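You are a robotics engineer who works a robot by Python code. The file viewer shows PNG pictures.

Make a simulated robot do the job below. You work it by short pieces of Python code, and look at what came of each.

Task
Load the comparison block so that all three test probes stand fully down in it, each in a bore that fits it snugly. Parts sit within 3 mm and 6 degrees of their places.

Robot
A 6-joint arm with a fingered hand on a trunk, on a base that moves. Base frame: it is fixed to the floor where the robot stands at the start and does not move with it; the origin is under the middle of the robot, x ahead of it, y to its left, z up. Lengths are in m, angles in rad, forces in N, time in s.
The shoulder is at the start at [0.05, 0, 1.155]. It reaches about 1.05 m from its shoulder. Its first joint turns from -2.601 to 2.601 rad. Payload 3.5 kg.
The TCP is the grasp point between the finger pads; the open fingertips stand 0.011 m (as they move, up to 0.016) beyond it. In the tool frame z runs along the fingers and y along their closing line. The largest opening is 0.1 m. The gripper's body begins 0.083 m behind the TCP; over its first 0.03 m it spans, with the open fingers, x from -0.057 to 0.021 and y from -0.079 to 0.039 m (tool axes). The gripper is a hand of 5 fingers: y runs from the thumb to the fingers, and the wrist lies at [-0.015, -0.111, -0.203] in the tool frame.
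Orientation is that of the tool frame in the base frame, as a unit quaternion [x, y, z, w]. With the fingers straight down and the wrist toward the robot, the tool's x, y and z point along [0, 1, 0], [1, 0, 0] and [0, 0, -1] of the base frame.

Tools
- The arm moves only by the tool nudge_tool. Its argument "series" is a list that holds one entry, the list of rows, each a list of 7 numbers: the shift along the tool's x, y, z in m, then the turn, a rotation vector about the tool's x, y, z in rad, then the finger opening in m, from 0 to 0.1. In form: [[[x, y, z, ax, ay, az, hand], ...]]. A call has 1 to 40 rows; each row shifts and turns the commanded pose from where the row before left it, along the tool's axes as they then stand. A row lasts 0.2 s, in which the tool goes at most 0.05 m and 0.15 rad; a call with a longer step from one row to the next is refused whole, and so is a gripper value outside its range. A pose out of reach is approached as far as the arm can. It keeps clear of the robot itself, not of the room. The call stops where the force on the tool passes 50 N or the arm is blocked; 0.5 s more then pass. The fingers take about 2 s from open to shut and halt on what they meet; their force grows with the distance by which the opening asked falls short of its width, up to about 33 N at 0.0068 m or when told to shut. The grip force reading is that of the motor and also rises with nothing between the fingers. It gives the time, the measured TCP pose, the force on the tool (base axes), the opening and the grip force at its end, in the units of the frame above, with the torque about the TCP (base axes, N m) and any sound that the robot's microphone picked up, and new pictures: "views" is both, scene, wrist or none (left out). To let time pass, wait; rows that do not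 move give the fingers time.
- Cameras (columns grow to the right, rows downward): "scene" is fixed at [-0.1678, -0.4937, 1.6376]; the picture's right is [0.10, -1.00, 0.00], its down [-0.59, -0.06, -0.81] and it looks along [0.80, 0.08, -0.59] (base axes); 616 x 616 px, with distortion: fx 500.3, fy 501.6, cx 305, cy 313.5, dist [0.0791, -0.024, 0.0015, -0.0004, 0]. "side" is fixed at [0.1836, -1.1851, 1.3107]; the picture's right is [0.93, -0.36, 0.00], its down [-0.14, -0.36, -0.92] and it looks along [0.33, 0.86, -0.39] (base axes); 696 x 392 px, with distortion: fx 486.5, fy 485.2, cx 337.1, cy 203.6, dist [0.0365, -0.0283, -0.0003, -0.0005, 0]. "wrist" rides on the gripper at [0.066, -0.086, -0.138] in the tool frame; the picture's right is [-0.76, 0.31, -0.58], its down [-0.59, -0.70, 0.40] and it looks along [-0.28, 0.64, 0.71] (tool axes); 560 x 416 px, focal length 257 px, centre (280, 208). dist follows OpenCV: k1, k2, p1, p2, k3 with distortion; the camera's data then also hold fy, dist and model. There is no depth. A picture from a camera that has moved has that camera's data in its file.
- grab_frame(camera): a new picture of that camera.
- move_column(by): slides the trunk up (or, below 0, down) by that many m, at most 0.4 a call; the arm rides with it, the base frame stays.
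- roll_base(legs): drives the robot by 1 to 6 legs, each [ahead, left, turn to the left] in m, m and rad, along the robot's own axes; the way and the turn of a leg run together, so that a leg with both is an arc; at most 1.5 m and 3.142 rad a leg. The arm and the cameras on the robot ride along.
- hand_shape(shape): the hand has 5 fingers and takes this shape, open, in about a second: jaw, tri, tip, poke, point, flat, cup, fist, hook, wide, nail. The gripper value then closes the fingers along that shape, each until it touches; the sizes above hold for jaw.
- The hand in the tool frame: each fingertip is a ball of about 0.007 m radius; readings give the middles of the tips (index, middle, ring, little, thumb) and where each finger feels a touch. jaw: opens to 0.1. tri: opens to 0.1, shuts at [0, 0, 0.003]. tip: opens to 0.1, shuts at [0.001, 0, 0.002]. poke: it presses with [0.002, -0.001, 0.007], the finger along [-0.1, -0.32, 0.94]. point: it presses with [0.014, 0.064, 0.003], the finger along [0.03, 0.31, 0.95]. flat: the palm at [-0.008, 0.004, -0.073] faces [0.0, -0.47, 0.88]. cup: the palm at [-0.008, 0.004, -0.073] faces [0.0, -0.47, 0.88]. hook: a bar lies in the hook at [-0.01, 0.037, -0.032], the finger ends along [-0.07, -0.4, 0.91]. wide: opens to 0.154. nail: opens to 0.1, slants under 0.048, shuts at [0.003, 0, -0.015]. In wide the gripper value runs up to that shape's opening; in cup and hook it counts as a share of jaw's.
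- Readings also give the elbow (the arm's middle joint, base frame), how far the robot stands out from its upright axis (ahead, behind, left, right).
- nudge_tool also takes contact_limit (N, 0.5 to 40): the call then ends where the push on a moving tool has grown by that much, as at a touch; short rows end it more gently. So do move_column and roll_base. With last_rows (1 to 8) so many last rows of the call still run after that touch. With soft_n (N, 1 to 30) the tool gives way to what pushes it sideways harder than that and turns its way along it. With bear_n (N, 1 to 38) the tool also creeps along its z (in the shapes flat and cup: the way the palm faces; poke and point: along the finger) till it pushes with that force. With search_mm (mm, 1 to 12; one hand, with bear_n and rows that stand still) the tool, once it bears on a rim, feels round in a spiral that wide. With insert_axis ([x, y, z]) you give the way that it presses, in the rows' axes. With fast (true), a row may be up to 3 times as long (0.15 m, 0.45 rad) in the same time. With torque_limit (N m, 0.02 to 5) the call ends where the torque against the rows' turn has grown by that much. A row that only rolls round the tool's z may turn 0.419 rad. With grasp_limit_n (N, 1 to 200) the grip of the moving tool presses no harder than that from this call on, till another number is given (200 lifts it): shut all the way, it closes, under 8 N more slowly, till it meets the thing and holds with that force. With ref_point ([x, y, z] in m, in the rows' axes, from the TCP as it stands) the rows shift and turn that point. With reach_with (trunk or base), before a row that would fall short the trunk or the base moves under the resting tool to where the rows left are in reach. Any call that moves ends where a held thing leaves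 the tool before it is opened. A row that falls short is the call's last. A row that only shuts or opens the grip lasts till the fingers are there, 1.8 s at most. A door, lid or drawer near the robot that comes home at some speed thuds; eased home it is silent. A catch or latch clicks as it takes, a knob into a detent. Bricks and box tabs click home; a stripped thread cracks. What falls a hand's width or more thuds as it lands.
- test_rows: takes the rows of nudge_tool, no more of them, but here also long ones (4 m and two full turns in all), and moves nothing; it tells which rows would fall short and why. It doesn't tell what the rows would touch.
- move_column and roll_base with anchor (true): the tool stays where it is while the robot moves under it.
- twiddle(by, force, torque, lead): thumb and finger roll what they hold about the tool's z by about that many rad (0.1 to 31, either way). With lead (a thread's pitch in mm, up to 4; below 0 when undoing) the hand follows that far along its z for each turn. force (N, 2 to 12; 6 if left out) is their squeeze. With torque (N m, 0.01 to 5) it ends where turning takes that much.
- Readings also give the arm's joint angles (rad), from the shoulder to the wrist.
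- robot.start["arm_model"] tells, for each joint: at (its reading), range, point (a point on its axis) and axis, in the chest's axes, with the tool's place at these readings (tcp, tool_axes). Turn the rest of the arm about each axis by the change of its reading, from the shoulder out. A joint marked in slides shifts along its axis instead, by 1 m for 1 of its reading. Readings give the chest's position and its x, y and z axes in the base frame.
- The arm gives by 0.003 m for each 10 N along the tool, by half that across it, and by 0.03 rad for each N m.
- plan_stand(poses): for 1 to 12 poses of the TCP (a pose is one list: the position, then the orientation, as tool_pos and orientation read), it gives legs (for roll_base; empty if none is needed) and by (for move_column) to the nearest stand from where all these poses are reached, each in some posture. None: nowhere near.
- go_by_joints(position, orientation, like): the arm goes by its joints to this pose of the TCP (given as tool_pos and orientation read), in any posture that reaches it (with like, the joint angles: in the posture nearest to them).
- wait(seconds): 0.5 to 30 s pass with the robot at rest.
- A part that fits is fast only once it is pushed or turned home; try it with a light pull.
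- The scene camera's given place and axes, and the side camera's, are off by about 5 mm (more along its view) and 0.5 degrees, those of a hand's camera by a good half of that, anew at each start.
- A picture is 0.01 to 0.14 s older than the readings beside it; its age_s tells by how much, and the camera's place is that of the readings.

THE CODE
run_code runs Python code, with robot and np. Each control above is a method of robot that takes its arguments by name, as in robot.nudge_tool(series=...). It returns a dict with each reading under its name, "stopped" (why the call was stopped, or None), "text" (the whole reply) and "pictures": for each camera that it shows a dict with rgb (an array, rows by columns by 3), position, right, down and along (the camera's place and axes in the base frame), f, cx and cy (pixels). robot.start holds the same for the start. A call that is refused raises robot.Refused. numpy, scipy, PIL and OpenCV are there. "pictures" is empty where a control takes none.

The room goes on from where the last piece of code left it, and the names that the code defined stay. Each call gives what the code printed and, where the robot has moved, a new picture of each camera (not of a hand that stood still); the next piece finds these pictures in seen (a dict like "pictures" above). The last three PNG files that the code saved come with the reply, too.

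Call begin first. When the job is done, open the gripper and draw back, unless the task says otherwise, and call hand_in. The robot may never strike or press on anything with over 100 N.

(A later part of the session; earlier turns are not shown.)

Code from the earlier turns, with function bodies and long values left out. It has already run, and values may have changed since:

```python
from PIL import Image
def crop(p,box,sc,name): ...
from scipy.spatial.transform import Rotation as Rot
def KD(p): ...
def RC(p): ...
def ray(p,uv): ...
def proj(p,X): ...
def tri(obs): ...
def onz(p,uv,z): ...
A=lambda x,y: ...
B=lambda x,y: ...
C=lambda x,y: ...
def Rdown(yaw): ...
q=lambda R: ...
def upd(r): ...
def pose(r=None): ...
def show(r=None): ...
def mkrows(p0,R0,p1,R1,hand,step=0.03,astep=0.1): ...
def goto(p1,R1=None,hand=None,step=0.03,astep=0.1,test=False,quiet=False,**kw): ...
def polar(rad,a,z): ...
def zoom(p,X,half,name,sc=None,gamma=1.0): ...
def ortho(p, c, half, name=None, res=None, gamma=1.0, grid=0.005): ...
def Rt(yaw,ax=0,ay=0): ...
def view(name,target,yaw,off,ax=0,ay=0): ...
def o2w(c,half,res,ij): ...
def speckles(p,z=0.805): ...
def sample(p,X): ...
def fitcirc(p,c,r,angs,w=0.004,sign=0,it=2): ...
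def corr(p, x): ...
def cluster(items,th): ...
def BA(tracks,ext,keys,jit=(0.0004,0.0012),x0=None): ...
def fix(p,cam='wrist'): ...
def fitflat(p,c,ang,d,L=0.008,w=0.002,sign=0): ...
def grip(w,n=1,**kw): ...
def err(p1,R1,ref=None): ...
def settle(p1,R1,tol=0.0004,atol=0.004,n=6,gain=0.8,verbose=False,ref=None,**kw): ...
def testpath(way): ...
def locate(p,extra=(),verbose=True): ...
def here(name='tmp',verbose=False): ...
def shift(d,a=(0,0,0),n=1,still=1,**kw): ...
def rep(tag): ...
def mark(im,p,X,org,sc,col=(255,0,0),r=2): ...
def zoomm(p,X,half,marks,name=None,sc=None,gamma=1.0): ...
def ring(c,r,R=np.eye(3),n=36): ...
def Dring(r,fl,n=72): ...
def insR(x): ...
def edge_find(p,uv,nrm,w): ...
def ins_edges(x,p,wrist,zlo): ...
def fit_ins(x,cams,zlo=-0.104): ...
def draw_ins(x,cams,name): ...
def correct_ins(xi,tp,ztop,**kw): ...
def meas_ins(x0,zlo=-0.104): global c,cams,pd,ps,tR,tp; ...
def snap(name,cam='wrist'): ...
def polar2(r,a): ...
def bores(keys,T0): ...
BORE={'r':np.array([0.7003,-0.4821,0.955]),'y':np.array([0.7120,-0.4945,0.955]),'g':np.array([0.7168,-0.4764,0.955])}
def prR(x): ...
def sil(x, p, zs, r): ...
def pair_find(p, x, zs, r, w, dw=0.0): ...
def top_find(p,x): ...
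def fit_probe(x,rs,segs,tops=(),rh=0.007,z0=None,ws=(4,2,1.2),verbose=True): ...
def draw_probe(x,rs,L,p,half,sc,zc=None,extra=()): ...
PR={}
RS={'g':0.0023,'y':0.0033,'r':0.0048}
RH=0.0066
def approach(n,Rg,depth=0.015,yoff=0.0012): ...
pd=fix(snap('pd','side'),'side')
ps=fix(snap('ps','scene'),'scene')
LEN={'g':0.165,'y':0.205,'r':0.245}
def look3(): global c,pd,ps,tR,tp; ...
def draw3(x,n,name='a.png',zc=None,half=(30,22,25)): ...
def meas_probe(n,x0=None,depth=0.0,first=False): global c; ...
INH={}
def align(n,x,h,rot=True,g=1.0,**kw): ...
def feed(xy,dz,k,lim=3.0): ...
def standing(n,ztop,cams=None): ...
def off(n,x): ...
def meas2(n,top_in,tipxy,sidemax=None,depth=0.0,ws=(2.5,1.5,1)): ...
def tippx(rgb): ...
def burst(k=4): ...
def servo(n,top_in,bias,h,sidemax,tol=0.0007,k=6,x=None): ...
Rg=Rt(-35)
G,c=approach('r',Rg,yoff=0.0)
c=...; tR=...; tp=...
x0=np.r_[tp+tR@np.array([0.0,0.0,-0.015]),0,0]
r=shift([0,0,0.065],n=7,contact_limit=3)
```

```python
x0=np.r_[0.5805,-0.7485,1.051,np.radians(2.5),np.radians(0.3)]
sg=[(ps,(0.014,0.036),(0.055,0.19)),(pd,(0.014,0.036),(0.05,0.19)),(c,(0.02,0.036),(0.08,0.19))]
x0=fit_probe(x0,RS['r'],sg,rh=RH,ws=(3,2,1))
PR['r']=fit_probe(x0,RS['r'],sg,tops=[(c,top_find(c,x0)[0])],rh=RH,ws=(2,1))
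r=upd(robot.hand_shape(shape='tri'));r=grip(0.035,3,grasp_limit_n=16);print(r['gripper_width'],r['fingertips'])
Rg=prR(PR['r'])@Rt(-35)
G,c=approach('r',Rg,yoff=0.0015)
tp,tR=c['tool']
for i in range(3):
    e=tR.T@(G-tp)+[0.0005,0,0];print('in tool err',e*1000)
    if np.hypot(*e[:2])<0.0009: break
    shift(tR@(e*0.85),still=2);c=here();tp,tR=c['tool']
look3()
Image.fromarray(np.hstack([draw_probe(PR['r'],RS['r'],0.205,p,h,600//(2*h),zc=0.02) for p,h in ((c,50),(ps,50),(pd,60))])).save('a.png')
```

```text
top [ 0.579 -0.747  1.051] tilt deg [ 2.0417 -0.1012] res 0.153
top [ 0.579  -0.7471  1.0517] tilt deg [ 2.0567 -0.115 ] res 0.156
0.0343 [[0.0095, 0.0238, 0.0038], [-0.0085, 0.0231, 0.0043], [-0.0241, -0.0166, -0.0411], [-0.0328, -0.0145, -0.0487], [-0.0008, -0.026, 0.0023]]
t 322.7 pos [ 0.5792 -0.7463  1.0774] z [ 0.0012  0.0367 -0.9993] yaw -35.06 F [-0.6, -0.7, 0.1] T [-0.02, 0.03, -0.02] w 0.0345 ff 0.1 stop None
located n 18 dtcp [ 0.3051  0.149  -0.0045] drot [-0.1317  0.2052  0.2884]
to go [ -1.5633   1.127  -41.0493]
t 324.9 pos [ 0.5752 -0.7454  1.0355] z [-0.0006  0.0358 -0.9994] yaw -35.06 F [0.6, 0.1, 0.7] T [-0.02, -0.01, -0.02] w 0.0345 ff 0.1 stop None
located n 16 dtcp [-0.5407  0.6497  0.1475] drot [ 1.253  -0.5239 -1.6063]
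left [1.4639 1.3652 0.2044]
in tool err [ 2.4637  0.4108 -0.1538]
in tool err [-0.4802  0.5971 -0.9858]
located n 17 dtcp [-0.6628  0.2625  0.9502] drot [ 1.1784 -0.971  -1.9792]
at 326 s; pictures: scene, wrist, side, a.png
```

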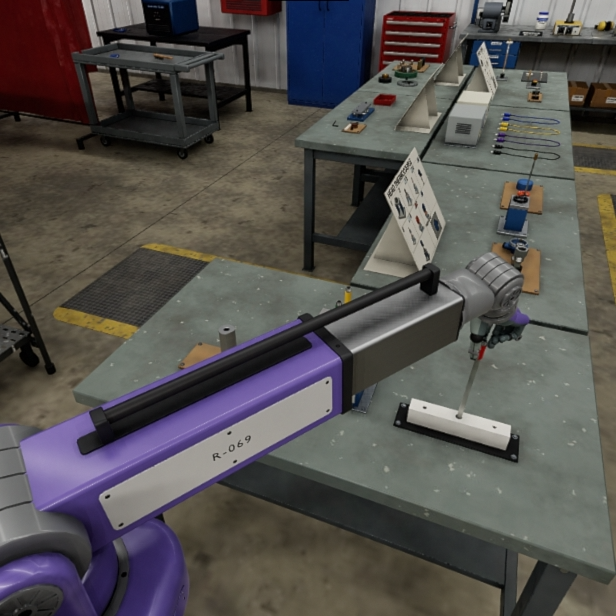

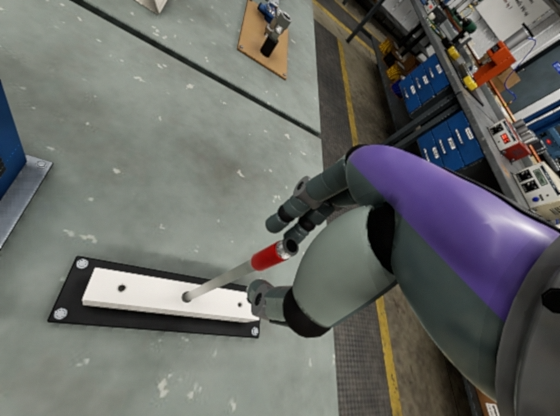

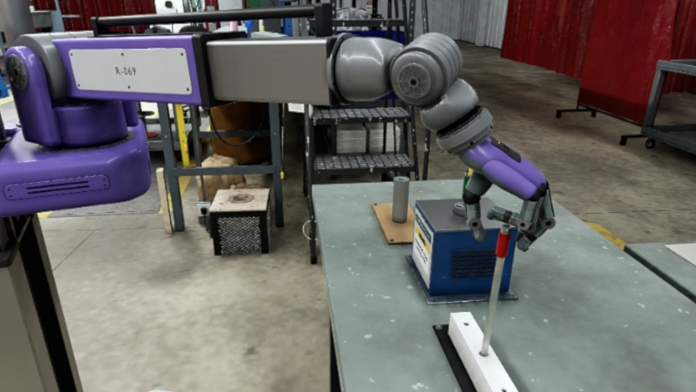

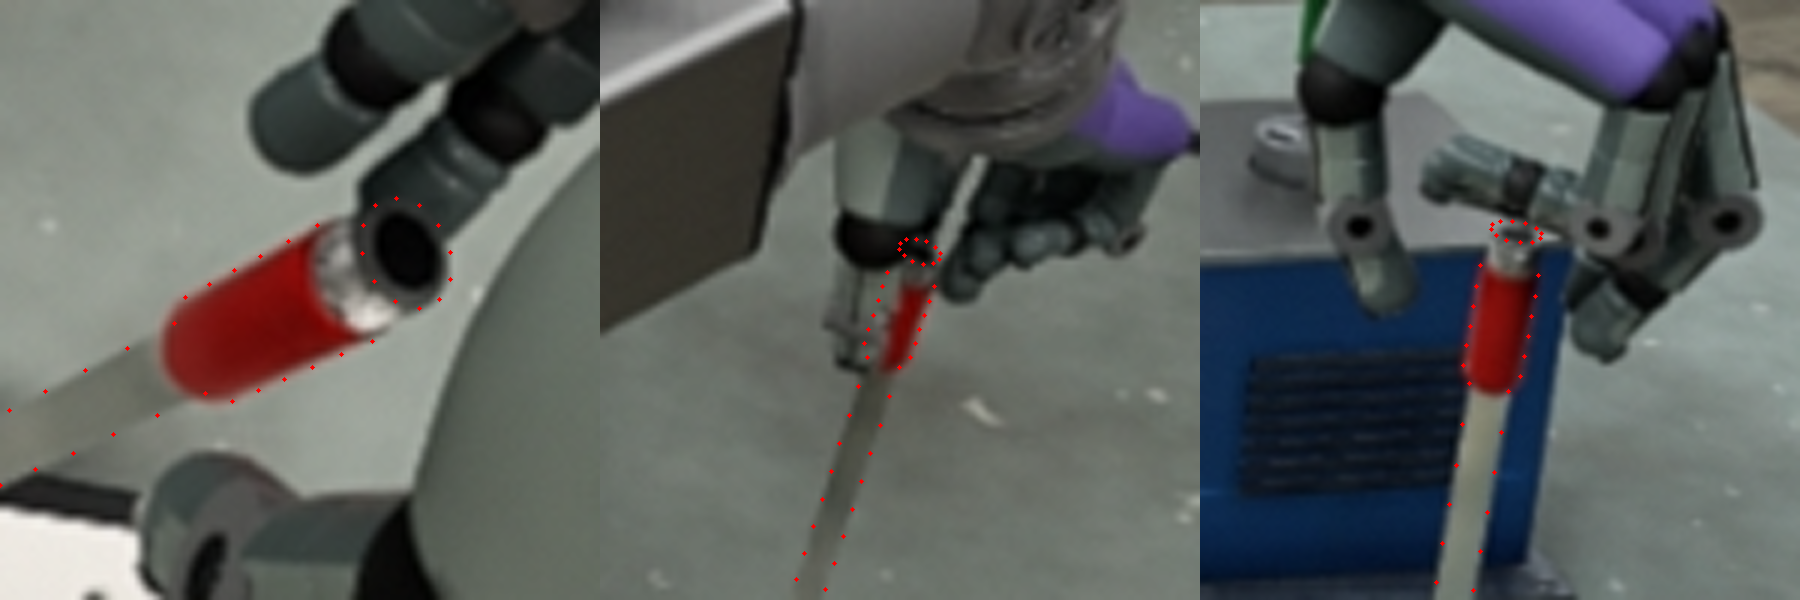

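```python
def st(r): print(r['gripper_width'],r['finger_force'],[r['fingertips'][i] for i in (0,1,4)],[t for t in (r.get('touch') or []) if t],r.get('mean force'))
for w in (0.022,0.0145,0.0105,0.007):
    r=grip(w,4);st(r)
```

```text
0.0228 0.0 [[0.0085, 0.0184, 0.0031], [-0.0087, 0.0177, 0.0036], [0.0001, -0.0192, 0.0028]] [] [0.11, -0.3, 0.1]
0.0157 0.0 [[0.009, 0.0143, 0.0044], [-0.0084, 0.0145, 0.004], [-0.0004, -0.0152, 0.0037]] [] [0.08, 0.03, -0.13]
0.0106 3.1 [[0.0085, 0.0113, 0.0028], [-0.0085, 0.0119, 0.0035], [0.0014, -0.0103, 0.001]] [[0.0051, 0.0078, 0.0034], [-0.0048, 0.0076, 0.0037], [-0.0009, -0.0039, 0.0012]] [0.09, 0.02, 0.2]
0.0111 13.4 [[0.0085, 0.0113, 0.0028], [-0.0089, 0.011, 0.0031], [0.0008, -0.0098, 0.0017]] [[0.0046, 0.0072, 0.0033], [-0.0063, 0.0069, 0.0028], [-0.0015, -0.0042, 0.002]] [0.06, -0.38, -0.11]
at 332 s; pictures: scene, wrist, side
```

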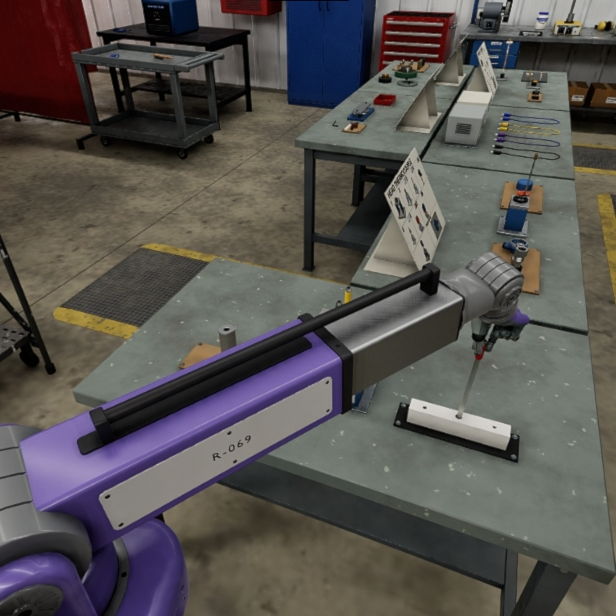

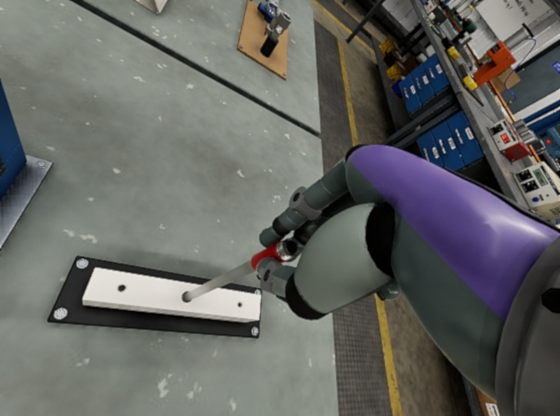

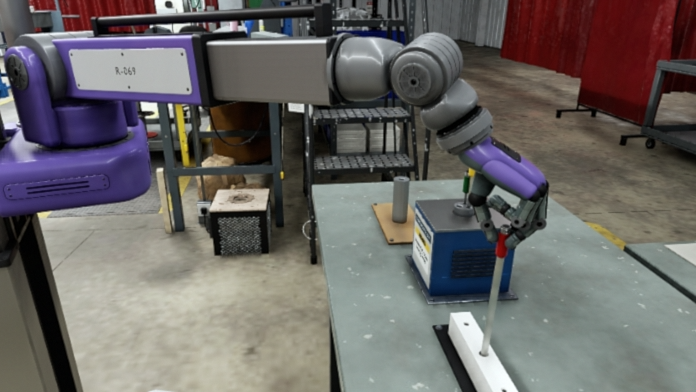

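```python
r=shift([0.0005,0.0072,0.001],Rot.from_matrix(prR(PR['r']).T).as_rotvec(),n=4,still=2);st(r)
r=shift([0,0,0.012],n=4,still=3);st(r)
for i in range(6):
    r=grip(0.007,7);st(r)
look3();x0=np.r_[tp+tR@np.array([0.0,0.002,-0.015]),0,0]
x=fit_probe(x0,RS['r'],[(c,None,(0.075,0.2)),(ps,None,(0.05,0.2)),(pd,None,(0.05,0.2))],tops=[(c,top_find(c,x0)[0])],ws=(3,1.5,1))
INH['r']=(tR.T@(x[:3]-tp),tR.T@prR(x)[:,2]);print(INH['r'])
```

```text
0.0076 14.2 [[0.0094, 0.0108, 0.0023], [-0.0094, 0.01, 0.0029], [0.0006, -0.0088, 0.002]] [[0.0053, 0.0073, 0.0026], [-0.0065, 0.0069, 0.0031], [-0.0006, -0.0043, 0.0025]] [-0.01, 0.13, -0.93]
0.0068 4.4 [[0.0094, 0.0108, 0.0023], [-0.0084, 0.0097, 0.0033], [0.0008, -0.0101, 0.0015]] [[0.0057, 0.0067, 0.0029], [-0.004, 0.0068, 0.0026], [0.0005, -0.0055, 0.0026]] [0.01, 0.1, -0.84]
0.0064 4.8 [[0.0094, 0.0108, 0.0023], [-0.0083, 0.0107, 0.0039], [0.0008, -0.0101, 0.0015]] [[0.0051, 0.0074, 0.0029], [-0.0053, 0.0075, 0.0043], [-0.0007, -0.0037, 0.0023]] [-0.05, 0.01, -0.99]
0.0068 8.4 [[0.0083, 0.009, 0.0031], [-0.008, 0.01, 0.0026], [0.0006, -0.0089, 0.0018]] [[0.0049, 0.0066, 0.0032], [-0.0052, 0.007, 0.0026], [0.0006, -0.004, 0.0024]] [0.04, 0.02, -1.03]
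0.0078 3.4 [[0.0081, 0.011, 0.0034], [-0.008, 0.0108, 0.0039], [0.0001, -0.0111, 0.0024]] [[0.0037, 0.0076, 0.0023], [-0.0049, 0.0071, 0.0043], [-0.0009, -0.0047, 0.0024]] [0.1, -0.03, -0.88]
0.0079 3.9 [[0.0094, 0.0115, 0.0024], [-0.0084, 0.0112, 0.0038], [-0.0005, -0.0113, 0.0033]] [[0.0037, 0.0066, 0.0028], [-0.0052, 0.0067, 0.0041], [-0.0002, -0.0045, 0.0031]] [-0.2, -0.13, -0.89]
0.0061 1.7 [[0.0091, 0.0103, 0.0031], [-0.0084, 0.0112, 0.0038], [0.0013, -0.0107, 0.0029]] [[0.005, 0.0071, 0.0035], [-0.0057, 0.0078, 0.0049], [0.0002, -0.0053, 0.0025]] [0.07, -0.07, -1.27]
0.0072 2.3 [[0.0084, 0.0115, 0.0033], [-0.0084, 0.0112, 0.0038], [0.0013, -0.0107, 0.0029]] [[0.0043, 0.0068, 0.0029], [-0.0062, 0.0074, 0.0041], [0.0003, -0.0048, 0.0034]] [-0.15, 0.06, -1.07]
located n 17 dtcp [ 0.0754  1.0605 -0.4693] drot [ 1.203   0.6627 -0.5671]
top [ 0.5807 -0.7386  1.0629] tilt deg [-0.1554  0.5552] res 0.104
(array([-0.0004,  0.0017, -0.0127]), array([ 0.0137,  0.006 , -0.9999]))
at 347 s; pictures: scene, wrist, side
```

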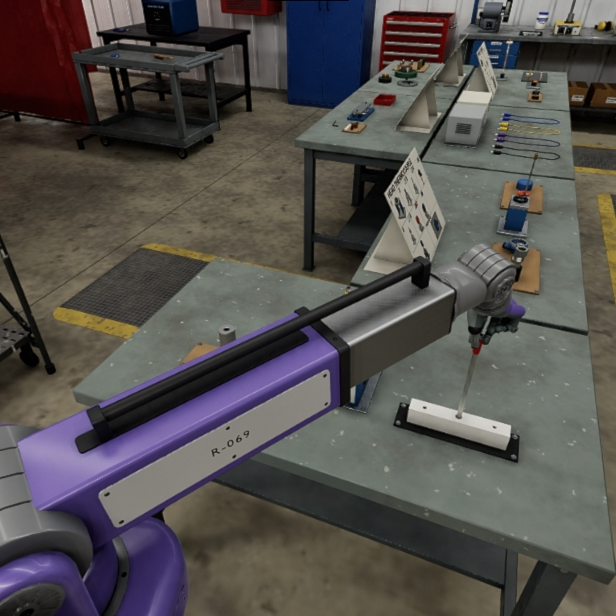

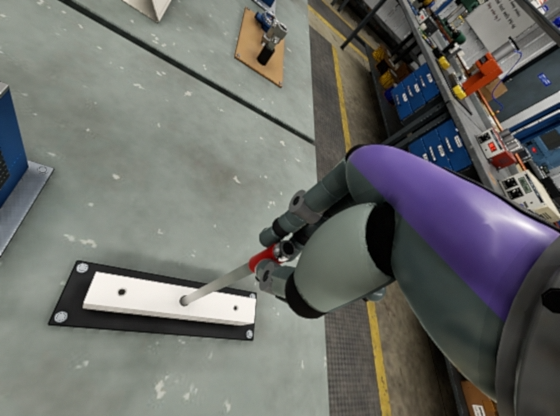

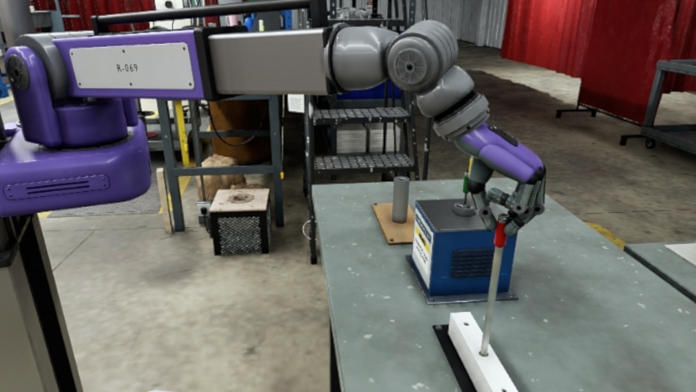

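```python
r=grip(0.0035,5,grasp_limit_n=12);st(r)
for i in range(6):
    r=grip(0.0035,7);st(r)
look3();x0=np.r_[tp+tR@INH['r'][0],0,0]
x=fit_probe(x0,RS['r'],[(c,None,(0.075,0.2)),(ps,None,(0.05,0.2)),(pd,None,(0.05,0.2))],tops=[(c,top_find(c,x0)[0])],ws=(3,1.5,1))
INH['r']=(tR.T@(x[:3]-tp),tR.T@prR(x)[:,2]);print(INH['r'])
Image.fromarray(np.hstack([draw_probe(x,RS['r'],0.205,p,h,600//(2*h),zc=0.02) for p,h in ((c,50),(ps,50),(pd,60))])).save('a.png')
```

```text
0.0072 12.0 [[0.0084, 0.0102, 0.0025], [-0.0089, 0.0095, 0.0033], [0.0012, -0.0101, 0.0019]] [[0.0039, 0.0074, 0.0029], [-0.0064, 0.0063, 0.0029], [-0.0006, -0.0045, 0.003]] [0.1, -0.03, -0.91]
0.0072 12.1 [[0.0084, 0.0102, 0.0025], [-0.0089, 0.0095, 0.0033], [0.0001, -0.0097, 0.0029]] [[0.0048, 0.0074, 0.0034], [-0.0062, 0.006, 0.0035], [0.0003, -0.0048, 0.0008]] [0.13, -0.07, -1.1]
0.0072 12.3 [[0.0084, 0.0102, 0.0025], [-0.0089, 0.0095, 0.0033], [0.0001, -0.0097, 0.0029]] [[0.0049, 0.007, 0.0028], [-0.0058, 0.0055, 0.0028], [0.0003, -0.0047, 0.0025]] [0.08, -0.06, -1.28]
0.0066 11.4 [[0.0084, 0.0102, 0.0025], [-0.0089, 0.0095, 0.0033], [0.0001, -0.0097, 0.0029]] [[0.0047, 0.0072, 0.003], [-0.0052, 0.0075, 0.0025], [-0.0003, -0.0055, 0.0024]] [0.14, -0.34, -0.95]
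0.0066 12.4 [[0.0084, 0.0102, 0.0025], [-0.0089, 0.0095, 0.0033], [0.0001, -0.0097, 0.0029]] [[0.0045, 0.0067, 0.0035], [-0.0062, 0.0071, 0.0032], [-0.0016, -0.0052, 0.0013]] [0.04, -0.1, -1.09]
0.0066 12.0 [[0.0084, 0.0102, 0.0025], [-0.0089, 0.0095, 0.0033], [0.0005, -0.0093, 0.0011]] [[0.0052, 0.0076, 0.0028], [-0.0059, 0.0078, 0.0033], [0.0003, -0.0038, 0.0019]] [0.14, -0.11, -0.83]
0.0064 12.4 [[0.0084, 0.0102, 0.0025], [-0.0089, 0.0095, 0.0033], [0.0005, -0.0093, 0.0011]] [[0.0052, 0.0075, 0.0028], [-0.0065, 0.0073, 0.0028], [-0.0003, -0.0042, 0.0017]] [-0.01, 0.06, -1.02]
located n 17 dtcp [ 0.135   1.0057 -0.4182] drot [ 1.0318  0.7443 -0.3721]
top [ 0.5805 -0.7394  1.063 ] tilt deg [0.1992 0.4354] res 0.147
(array([-0.0011,  0.002 , -0.0128]), array([ 0.0072,  0.0085, -0.9999]))
at 357 s; pictures: scene, wrist, side, a.png
```

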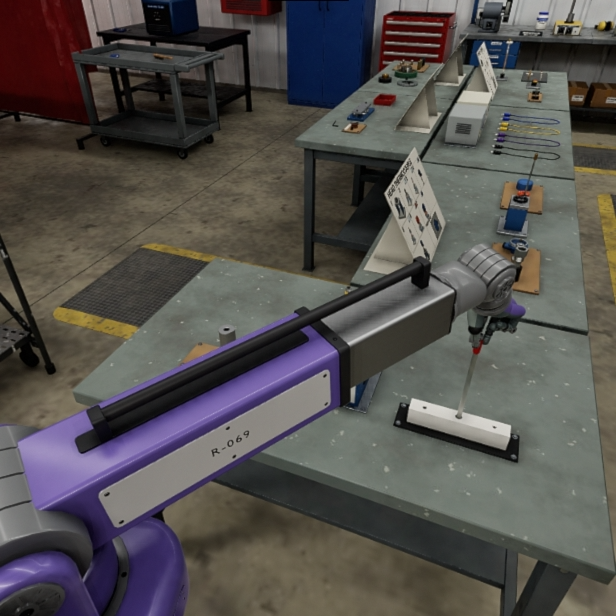

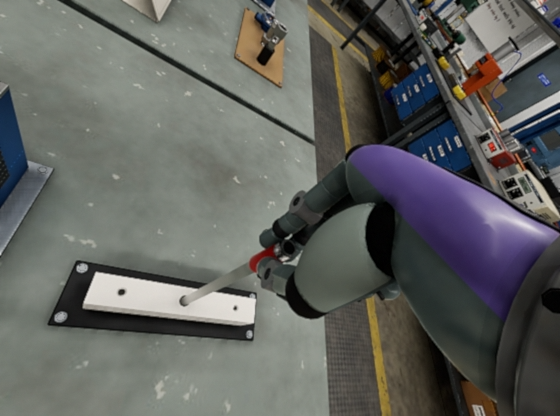

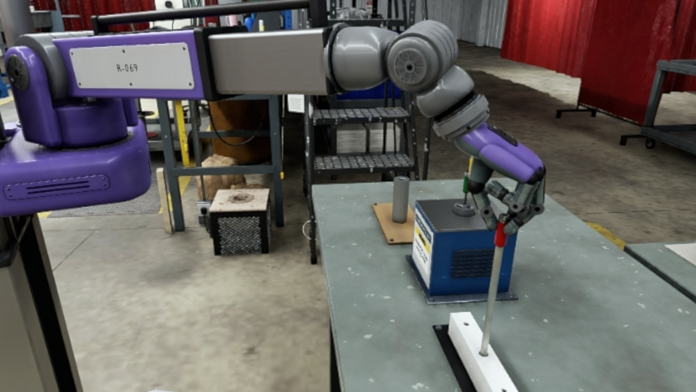

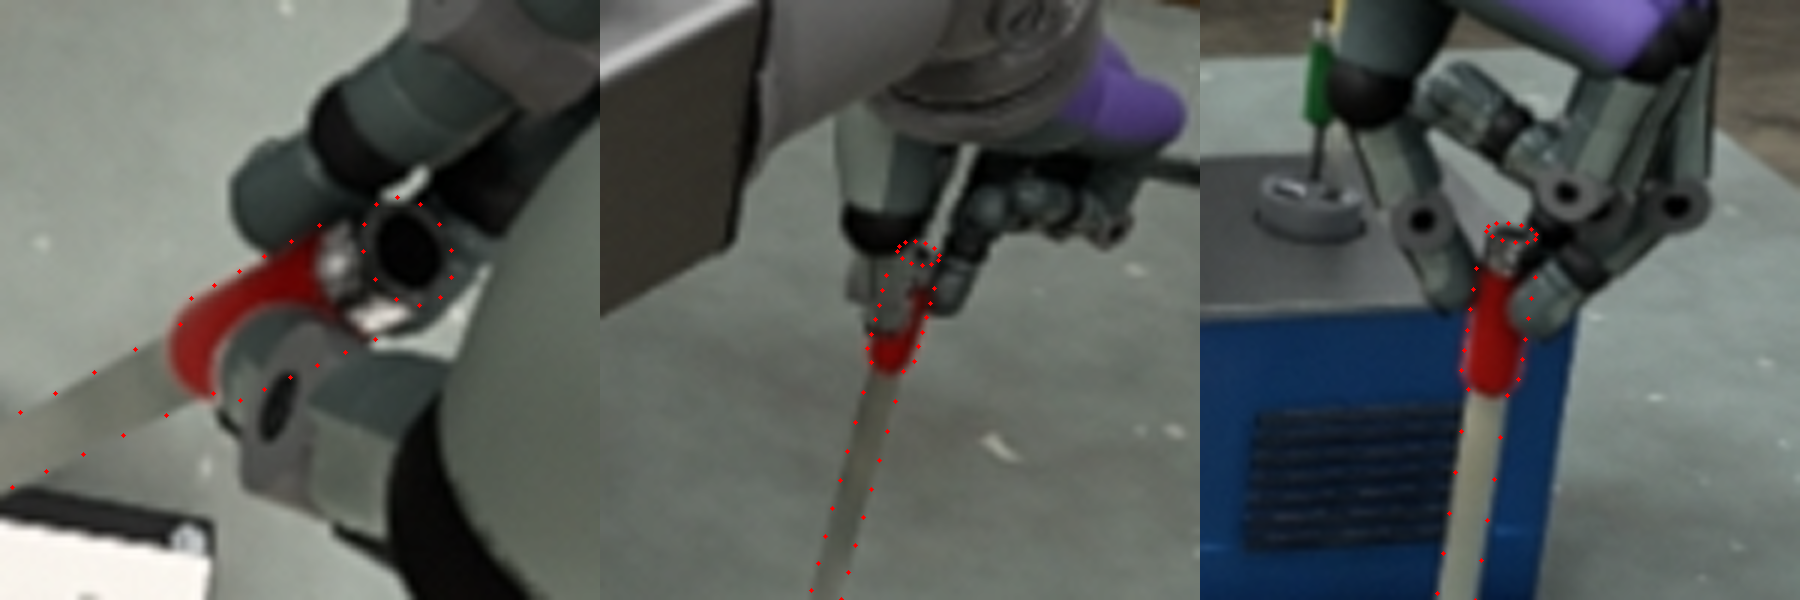

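```python
p,R=pose();Rp=Rt(-25);tipH=INH['r'][0]-INH['r'][1]*LEN['r'];Gp=BORE['r']-Rp@tipH
way=[([p[0],p[1],1.11],R),([p[0],p[1],1.215],Rt(-35)),([Gp[0]-0.03,Gp[1]-0.02,1.215],Rp),([Gp[0]-0.006,Gp[1],Gp[2]+0.014],Rp)]
testpath(way)
r=shift([0,0,0.06],n=12,still=1,contact_limit=5);st(r)
if not r['stopped']:
    r=goto(*way[1],step=0.012);st(r)
    r=goto(*way[2],step=0.012);st(r)
    r=goto(*way[3],step=0.006);st(r)
    r=upd(robot.wait(seconds=0.8))
    xr=meas2('r',INH['r'][0],BORE['r'][:2]+[-0.006,0],ws=(4,2.5,1.5,1));draw3(xr,'r');draw3(xr,'r','b.png',zc=0.12,half=(75,75,75))
```

```text
12 every row is in reach
fingertips at the last pose, as now bent (base frame): [[0.709, -0.476, 1.197], [0.702, -0.491, 1.197], [0.669, -0.491, 1.255], [0.668, -0.5, 1.262], [0.689, -0.474, 1.198]]
0.0064 11.3 [[0.0084, 0.0102, 0.0025], [-0.0089, 0.0095, 0.0033], [0.0005, -0.0093, 0.0011]] [[0.0047, 0.0066, 0.0032], [-0.0062, 0.0063, 0.0027], [0.0004, -0.0036, 0.0016]] None
t 362.3 pos [ 0.5803 -0.7362  1.2142] z [-0.0053 -0.0028 -1.    ] yaw -34.97 F [0.5, 0.0, -1.4] T [0.04, -0.01, 0.03] w 0.0064 ff 11.9 stop None
0.0064 11.9 [[0.0084, 0.0102, 0.0025], [-0.0089, 0.0095, 0.0033], [0.0005, -0.0093, 0.0011]] [[0.0044, 0.0065, 0.0028], [-0.0058, 0.0067, 0.0037], [0.0004, -0.0038, 0.0019]] None
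t 367.8 pos [ 0.6715 -0.501   1.2155] z [-0.0006 -0.0028 -1.    ] yaw -25.42 F [-0.4, 0.2, -0.8] T [0.02, -0.02, 0.03] w 0.0064 ff 11.8 stop None
0.0064 11.8 [[0.0084, 0.0102, 0.0025], [-0.0089, 0.0095, 0.0033], [0.0005, -0.0093, 0.0011]] [[0.0055, 0.007, 0.0027], [-0.0056, 0.0072, 0.0029], [-0.0002, -0.0038, 0.002]] None
t 369.4 pos [ 0.6944 -0.4795  1.2037] z [-0.004  -0.0049 -1.    ] yaw -24.91 F [0.5, 0.4, -1.0] T [0.01, -0.01, 0.0] w 0.0064 ff 12.3 stop None
0.0064 12.3 [[0.0084, 0.0102, 0.0025], [-0.0089, 0.0095, 0.0033], [0.0005, -0.0093, 0.0011]] [[0.0055, 0.0069, 0.0034], [-0.0068, 0.0066, 0.0034], [-0.0006, -0.0038, 0.0015]] None
located n 33 dtcp [-1.0175 -0.852   0.7708] drot [-0.0621  0.6707  1.1517]
top [ 0.6966 -0.4821  1.2167] tilt deg [0.8116 2.0706] res 0.077
tip-bore [-12.7158   3.8696  16.8431] in hand [ -0.523    1.397  -14.3463] [-0.0013  0.0383 -0.9993] toolz [-0.0019 -0.0031 -1.    ]
at 370 s; pictures: scene, wrist, side, a.png, b.png
```

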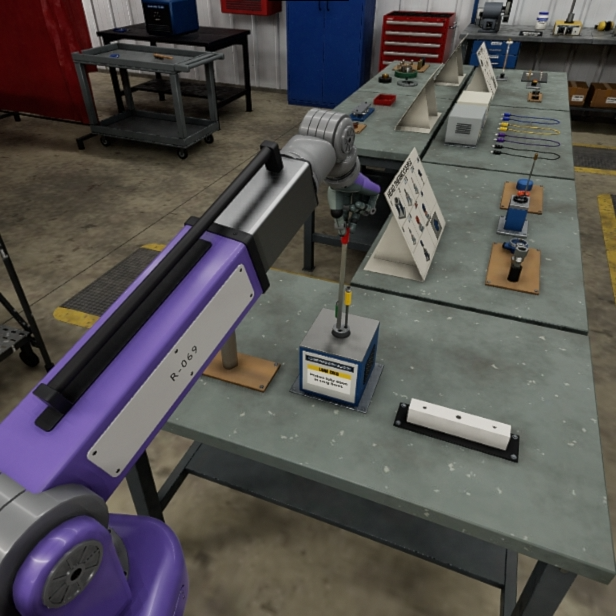

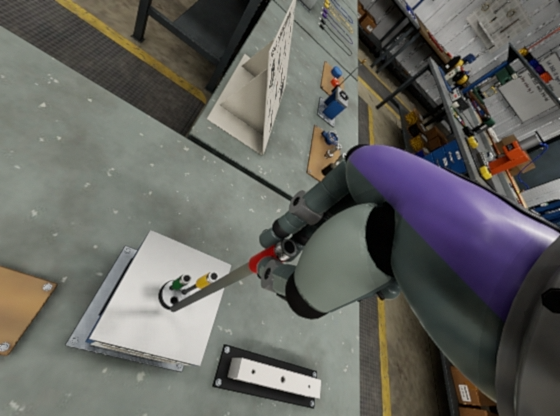

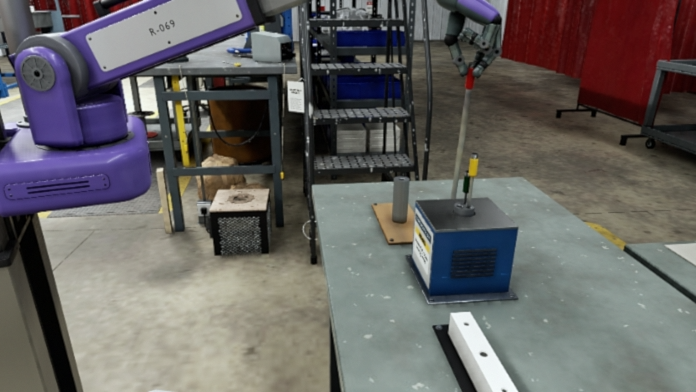

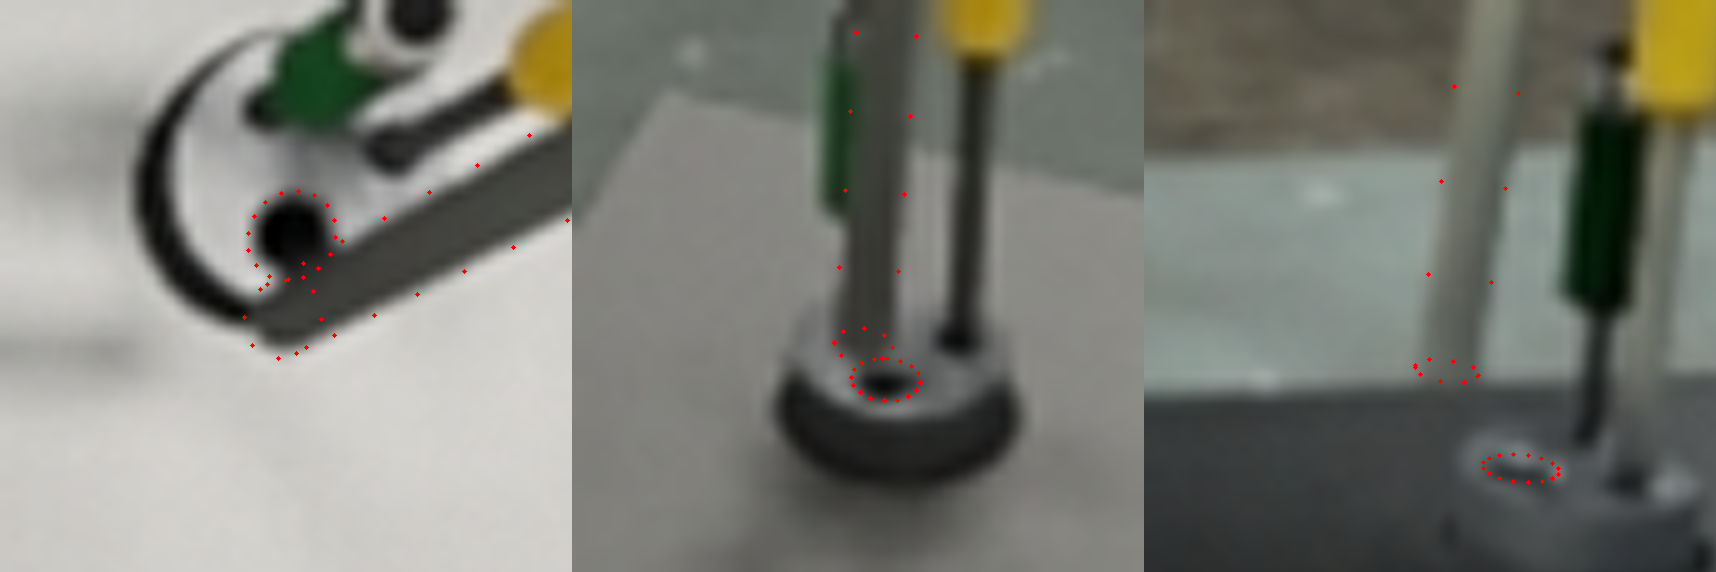

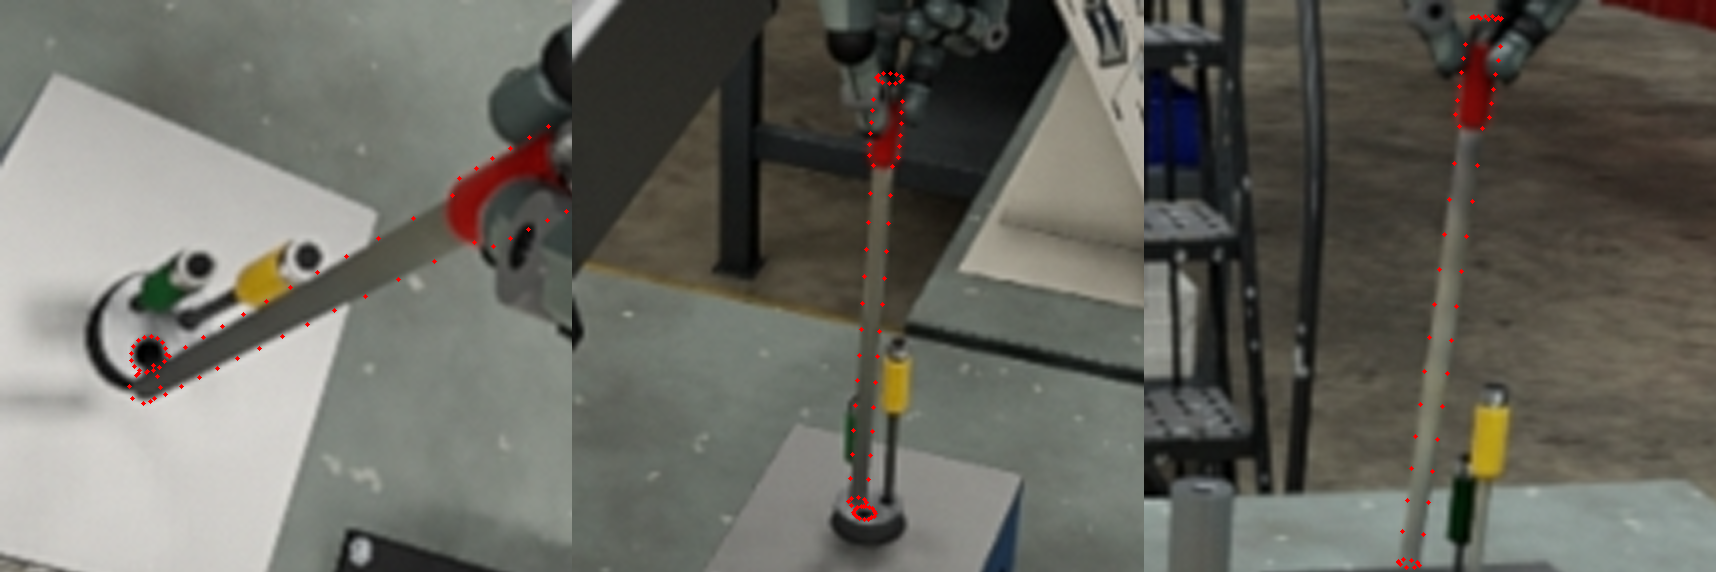

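```python
RS['r']=0.0045
print('r',fitcirc(c,BORE['r'],0.005,np.arange(-100,110,10),w=0.002,sign=1),BORE['r'])
r=align('r',xr,0.008,g=0.88);upd(robot.wait(seconds=0.5))
xr=meas2('r',INH['r'][0],BORE['r'][:2]+[-0.0015,0.0005],ws=(3,2,1))
xr=servo('r',[-0.0005,0.0015,-0.0138],[0.0001,0.0001],0.0035,None,tol=0.0008,x=xr);draw3(xr,'r')
```

```text
r (array([ 0.7004, -0.4824,  0.955 ]), np.float64(0.005039589766293863), np.float64(0.00015320978363144756)) [ 0.7005 -0.4825  0.955 ]
move [ 2.8576 -0.1391 -8.701 ] [-0.8116 -2.0706  0.    ]
  w 0.0064 ff 11.9 None
located n 33 dtcp [-1.0526 -0.7895 -1.3809] drot [ 0.36    0.8566 -0.5263]
top [ 0.6998 -0.483   1.2081] tilt deg [ 0.1711 -0.0736] res 0.132
tip-bore [-0.4039  0.2319  8.1163] in hand [ -0.7006   1.6828 -14.0208] [-0.0012  0.0418 -0.9991] toolz [ 0.0388 -0.0156 -0.9991]
moved [ 0.4284 -0.1121 -4.6163] 12.1
located n 34 dtcp [ 0.4309 -0.6274 -0.7791] drot [ 0.3383 -0.1311  1.0562]
top [ 0.7006 -0.4828  1.2027] tilt deg [ 0.0591 -0.0351] res 0.107
tip-bore [ 0.2682 -0.0272  2.683 ] in hand [ -0.5551   1.3928 -14.269 ] [ 0.0006  0.0413 -0.9991] toolz [ 0.0384 -0.0157 -0.9991]
at 373 s; pictures: scene, wrist, side, a.png
```

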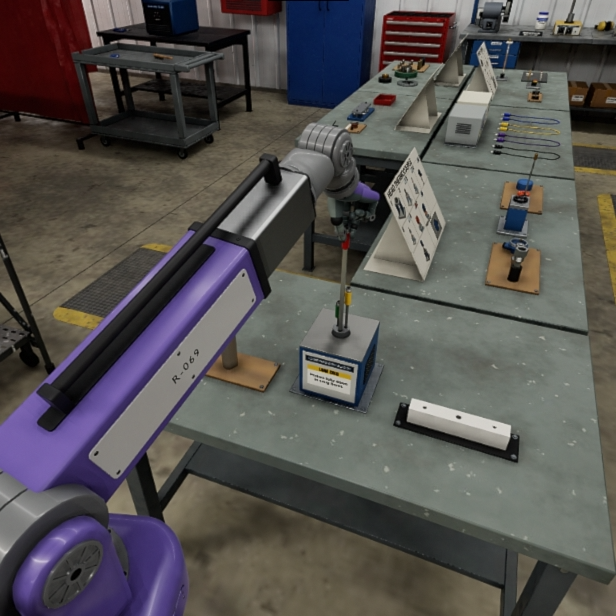

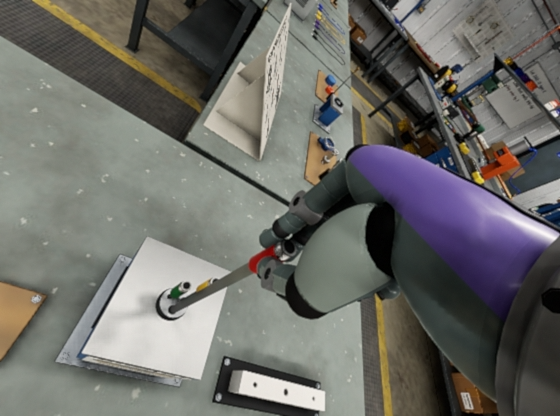

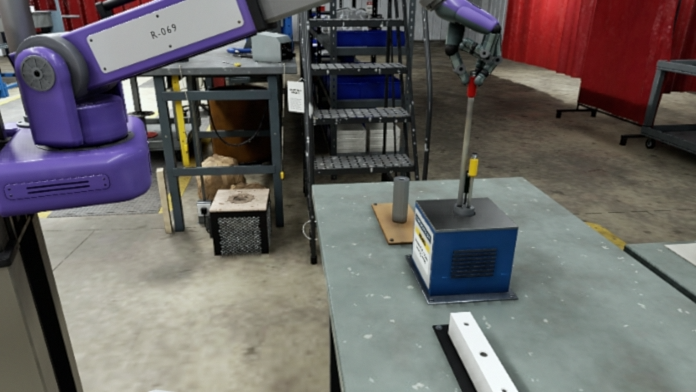

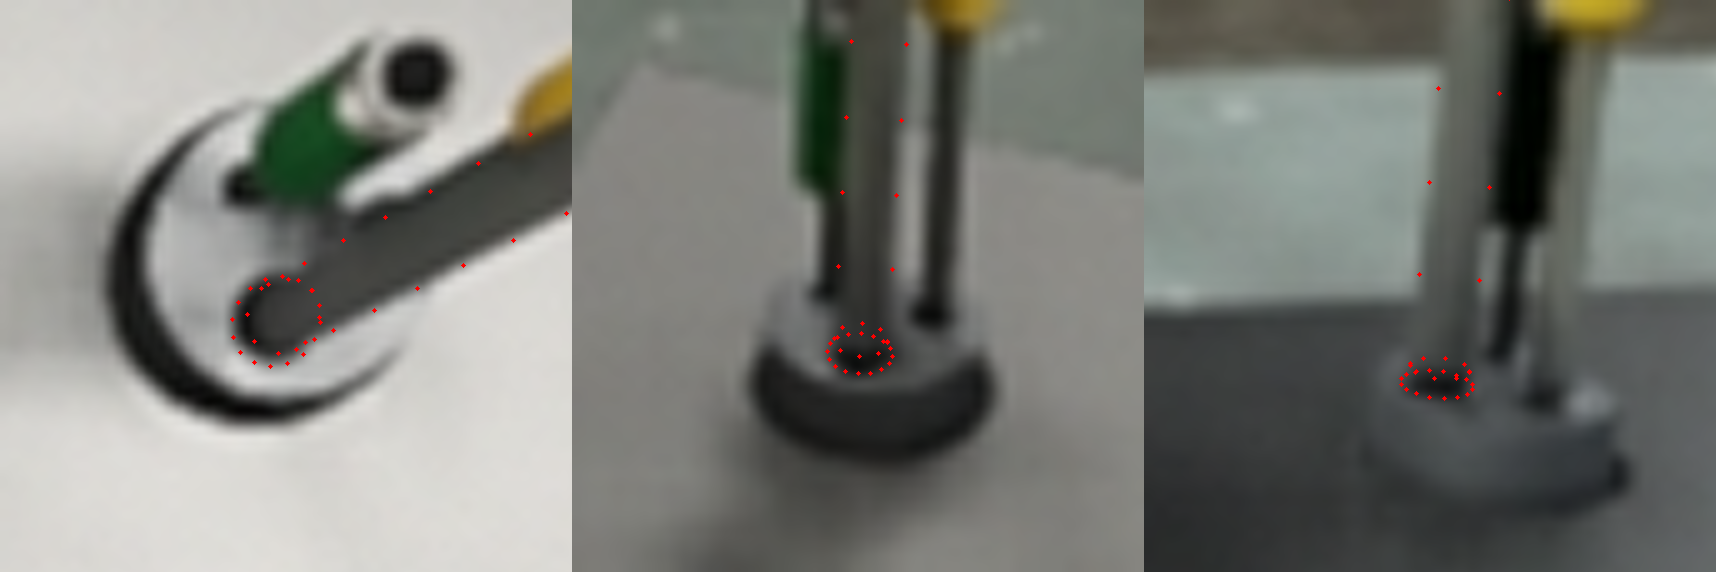

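```python
r=shift([0,0,-0.009],n=5,still=3,contact_limit=3);show();st(r)
xr=meas2('r',[-0.0005,0.0015,-0.014],BORE['r'][:2],depth=0.007,ws=(3,2,1));draw3(xr,'r')
```

```text
t 374.4 pos [ 0.699  -0.4795  1.1805] z [ 0.0375 -0.014  -0.9992] yaw -24.75 F [1.2, 0.7, -0.5] T [0.0, -0.01, 0.0] w 0.0064 ff 12.1 stop None
0.0064 12.1 [[0.0084, 0.0102, 0.0025], [-0.0089, 0.0095, 0.0033], [0.0005, -0.0093, 0.0011]] [[0.0054, 0.0069, 0.0029], [-0.0054, 0.0072, 0.0027], [0.0004, -0.0039, 0.0022]] [-0.12, -0.05, -0.76]
located n 35 dtcp [-0.4567  0.4684 -0.4503] drot [0.0405 1.4741 1.1995]
top [ 0.6997 -0.4821  1.1947] tilt deg [ 0.0724 -0.3772] res 0.157
tip-bore [ 0.796   0.7505 -5.3443] in hand [ -0.5086   0.73   -14.6077] [-0.0015  0.0361 -0.9993] toolz [ 0.0387 -0.0152 -0.9991]
at 374 s; pictures: scene, wrist, side, a.png
```

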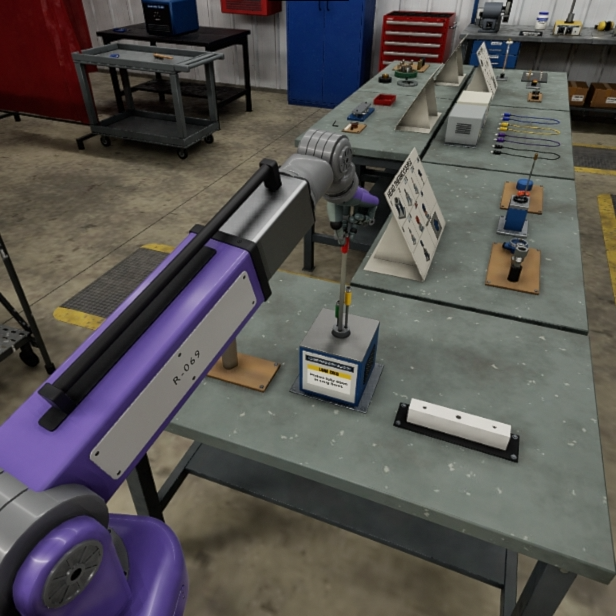

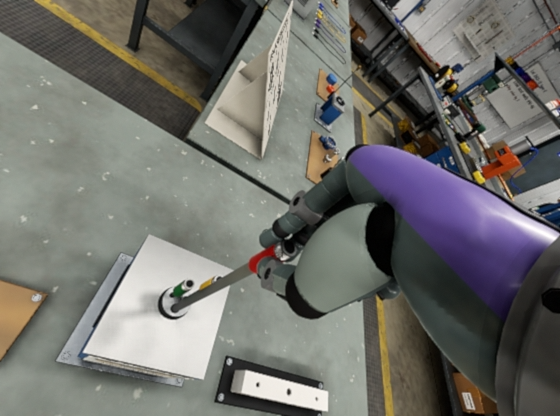

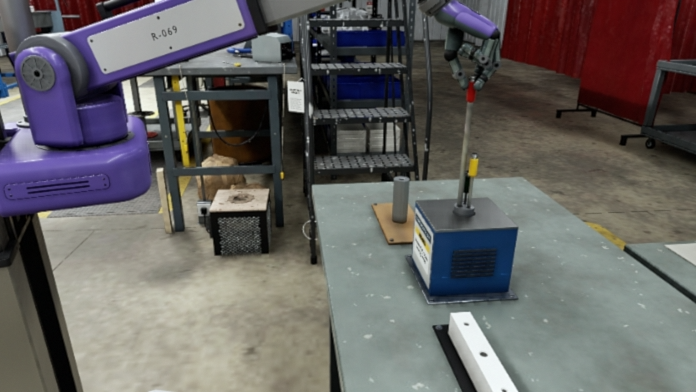

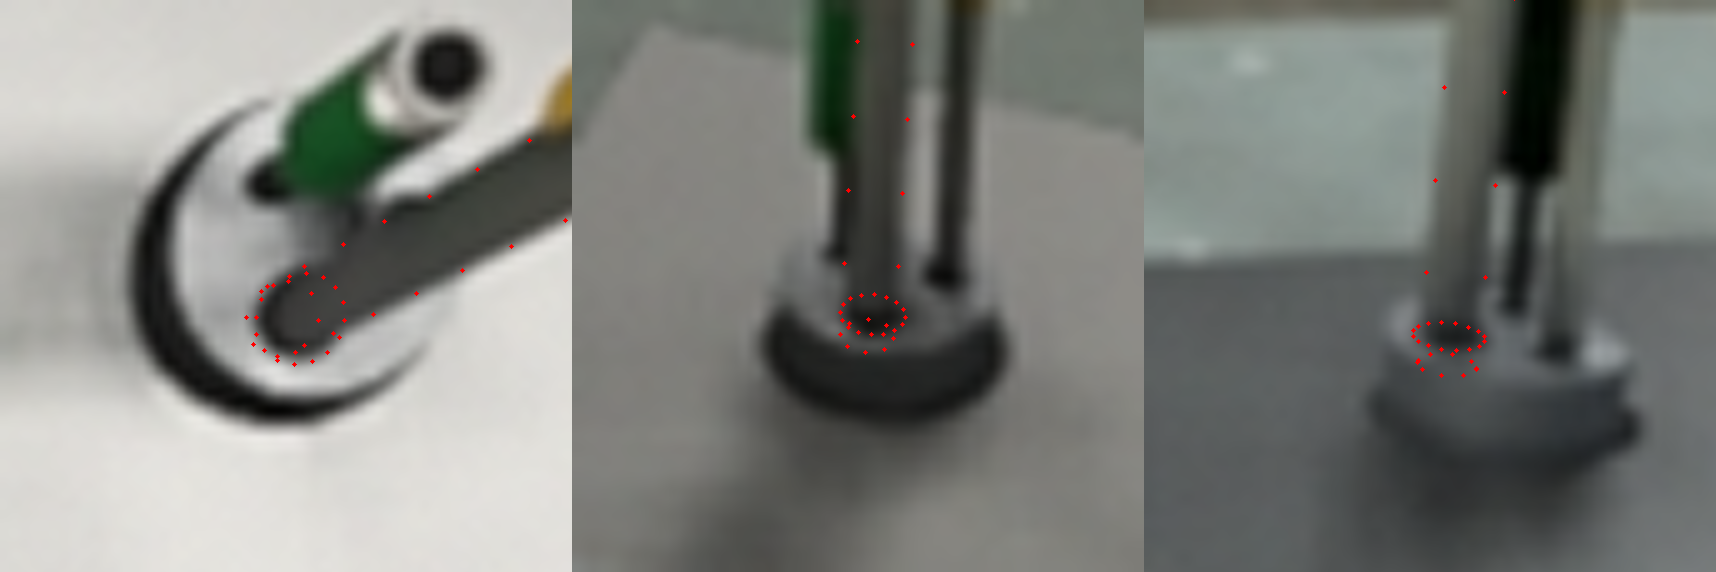

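```python
xy=tp[:2]+(BORE['r'][:2]-xr[:2]);print(xy)
r=feed(xy,0.0175,5,lim=3.5)
if not r['stopped']: r=feed(xy,0.01,2,lim=3.5)
look3();x_=np.r_[tp+tR@INH['r'][0],0,0];print(x_);draw3(x_,'r',zc=0.06,half=(60,50,50))
```

```text
[ 0.7006 -0.482 ]
t 376.6 pos [ 0.6996 -0.4827  1.1616] z [ 0.0375 -0.014  -0.9992] yaw -24.75 F [1.2, -0.4, -1.3] T [-0.01, -0.03, 0.01] w 0.0064 ff 12.1 stop None
    [0.29, -0.17, -1.08] [[0.005, 0.0068, 0.0028], [-0.0061, 0.007, 0.0032], None, None, [-0.0004, -0.0035, 0.0014]]
t 378.8 pos [ 0.6989 -0.481   1.145 ] z [ 0.0375 -0.014  -0.9992] yaw -24.75 F [-0.2, -0.1, -1.6] T [0.04, 0.01, -0.02] w 0.0064 ff 12.2 stop None
    [0.07, 0.28, -1.0] [[0.0059, 0.0065, 0.0031], [-0.0064, 0.0069, 0.0031], None, None, [0.0001, -0.0039, 0.0016]]
t 381.0 pos [ 0.702  -0.4812  1.1271] z [ 0.0375 -0.014  -0.9992] yaw -24.75 F [0.4, 0.6, -1.1] T [-0.01, 0.0, 0.04] w 0.0064 ff 11.9 stop None
    [-0.41, 0.19, -1.07] [[0.005, 0.0065, 0.0032], [-0.0061, 0.0066, 0.0027], None, None, [-0.0007, -0.0038, 0.0021]]
t 383.2 pos [ 0.6991 -0.4815  1.1083] z [ 0.0375 -0.014  -0.9992] yaw -24.75 F [-0.4, -0.1, -1.6] T [-0.03, 0.06, 0.0] w 0.0064 ff 12.1 stop None
    [-0.2, 0.07, -1.0] [[0.0049, 0.0068, 0.0036], [-0.0057, 0.0067, 0.0025], None, None, [0.0, -0.0038, 0.0016]]
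t 385.4 pos [ 0.7006 -0.4814  1.0924] z [ 0.0375 -0.014  -0.9992] yaw -24.75 F [-0.9, -0.9, -1.2] T [0.0, 0.02, -0.03] w 0.0066 ff 12.4 stop None
    [-0.18, 0.41, -1.08] [[0.005, 0.0072, 0.0021], [-0.0056, 0.0074, 0.0026], None, None, [-0.0005, -0.0043, 0.0027]]
t 386.9 pos [ 0.6995 -0.4815  1.0857] z [ 0.0375 -0.014  -0.9992] yaw -24.75 F [0.1, 0.2, 0.8] T [0.01, 0.03, 0.01] w 0.0067 ff 12.5 stop stopped in row 5: the force on the tool changed by as much as was asked; the commanded pose now lies on the row's line, as far along as the tool got
    None [[0.0054, 0.0066, 0.0036], [-0.0056, 0.0065, 0.003], None, None, [0.0005, -0.004, 0.0016]]
located n 32 dtcp [-0.2799 -1.7209 -0.0329] drot [ 0.0395 -0.7969 -0.0736]
[ 0.7007 -0.4833  1.1011  0.      0.    ]
at 387 s; pictures: scene, wrist, side, a.png
```

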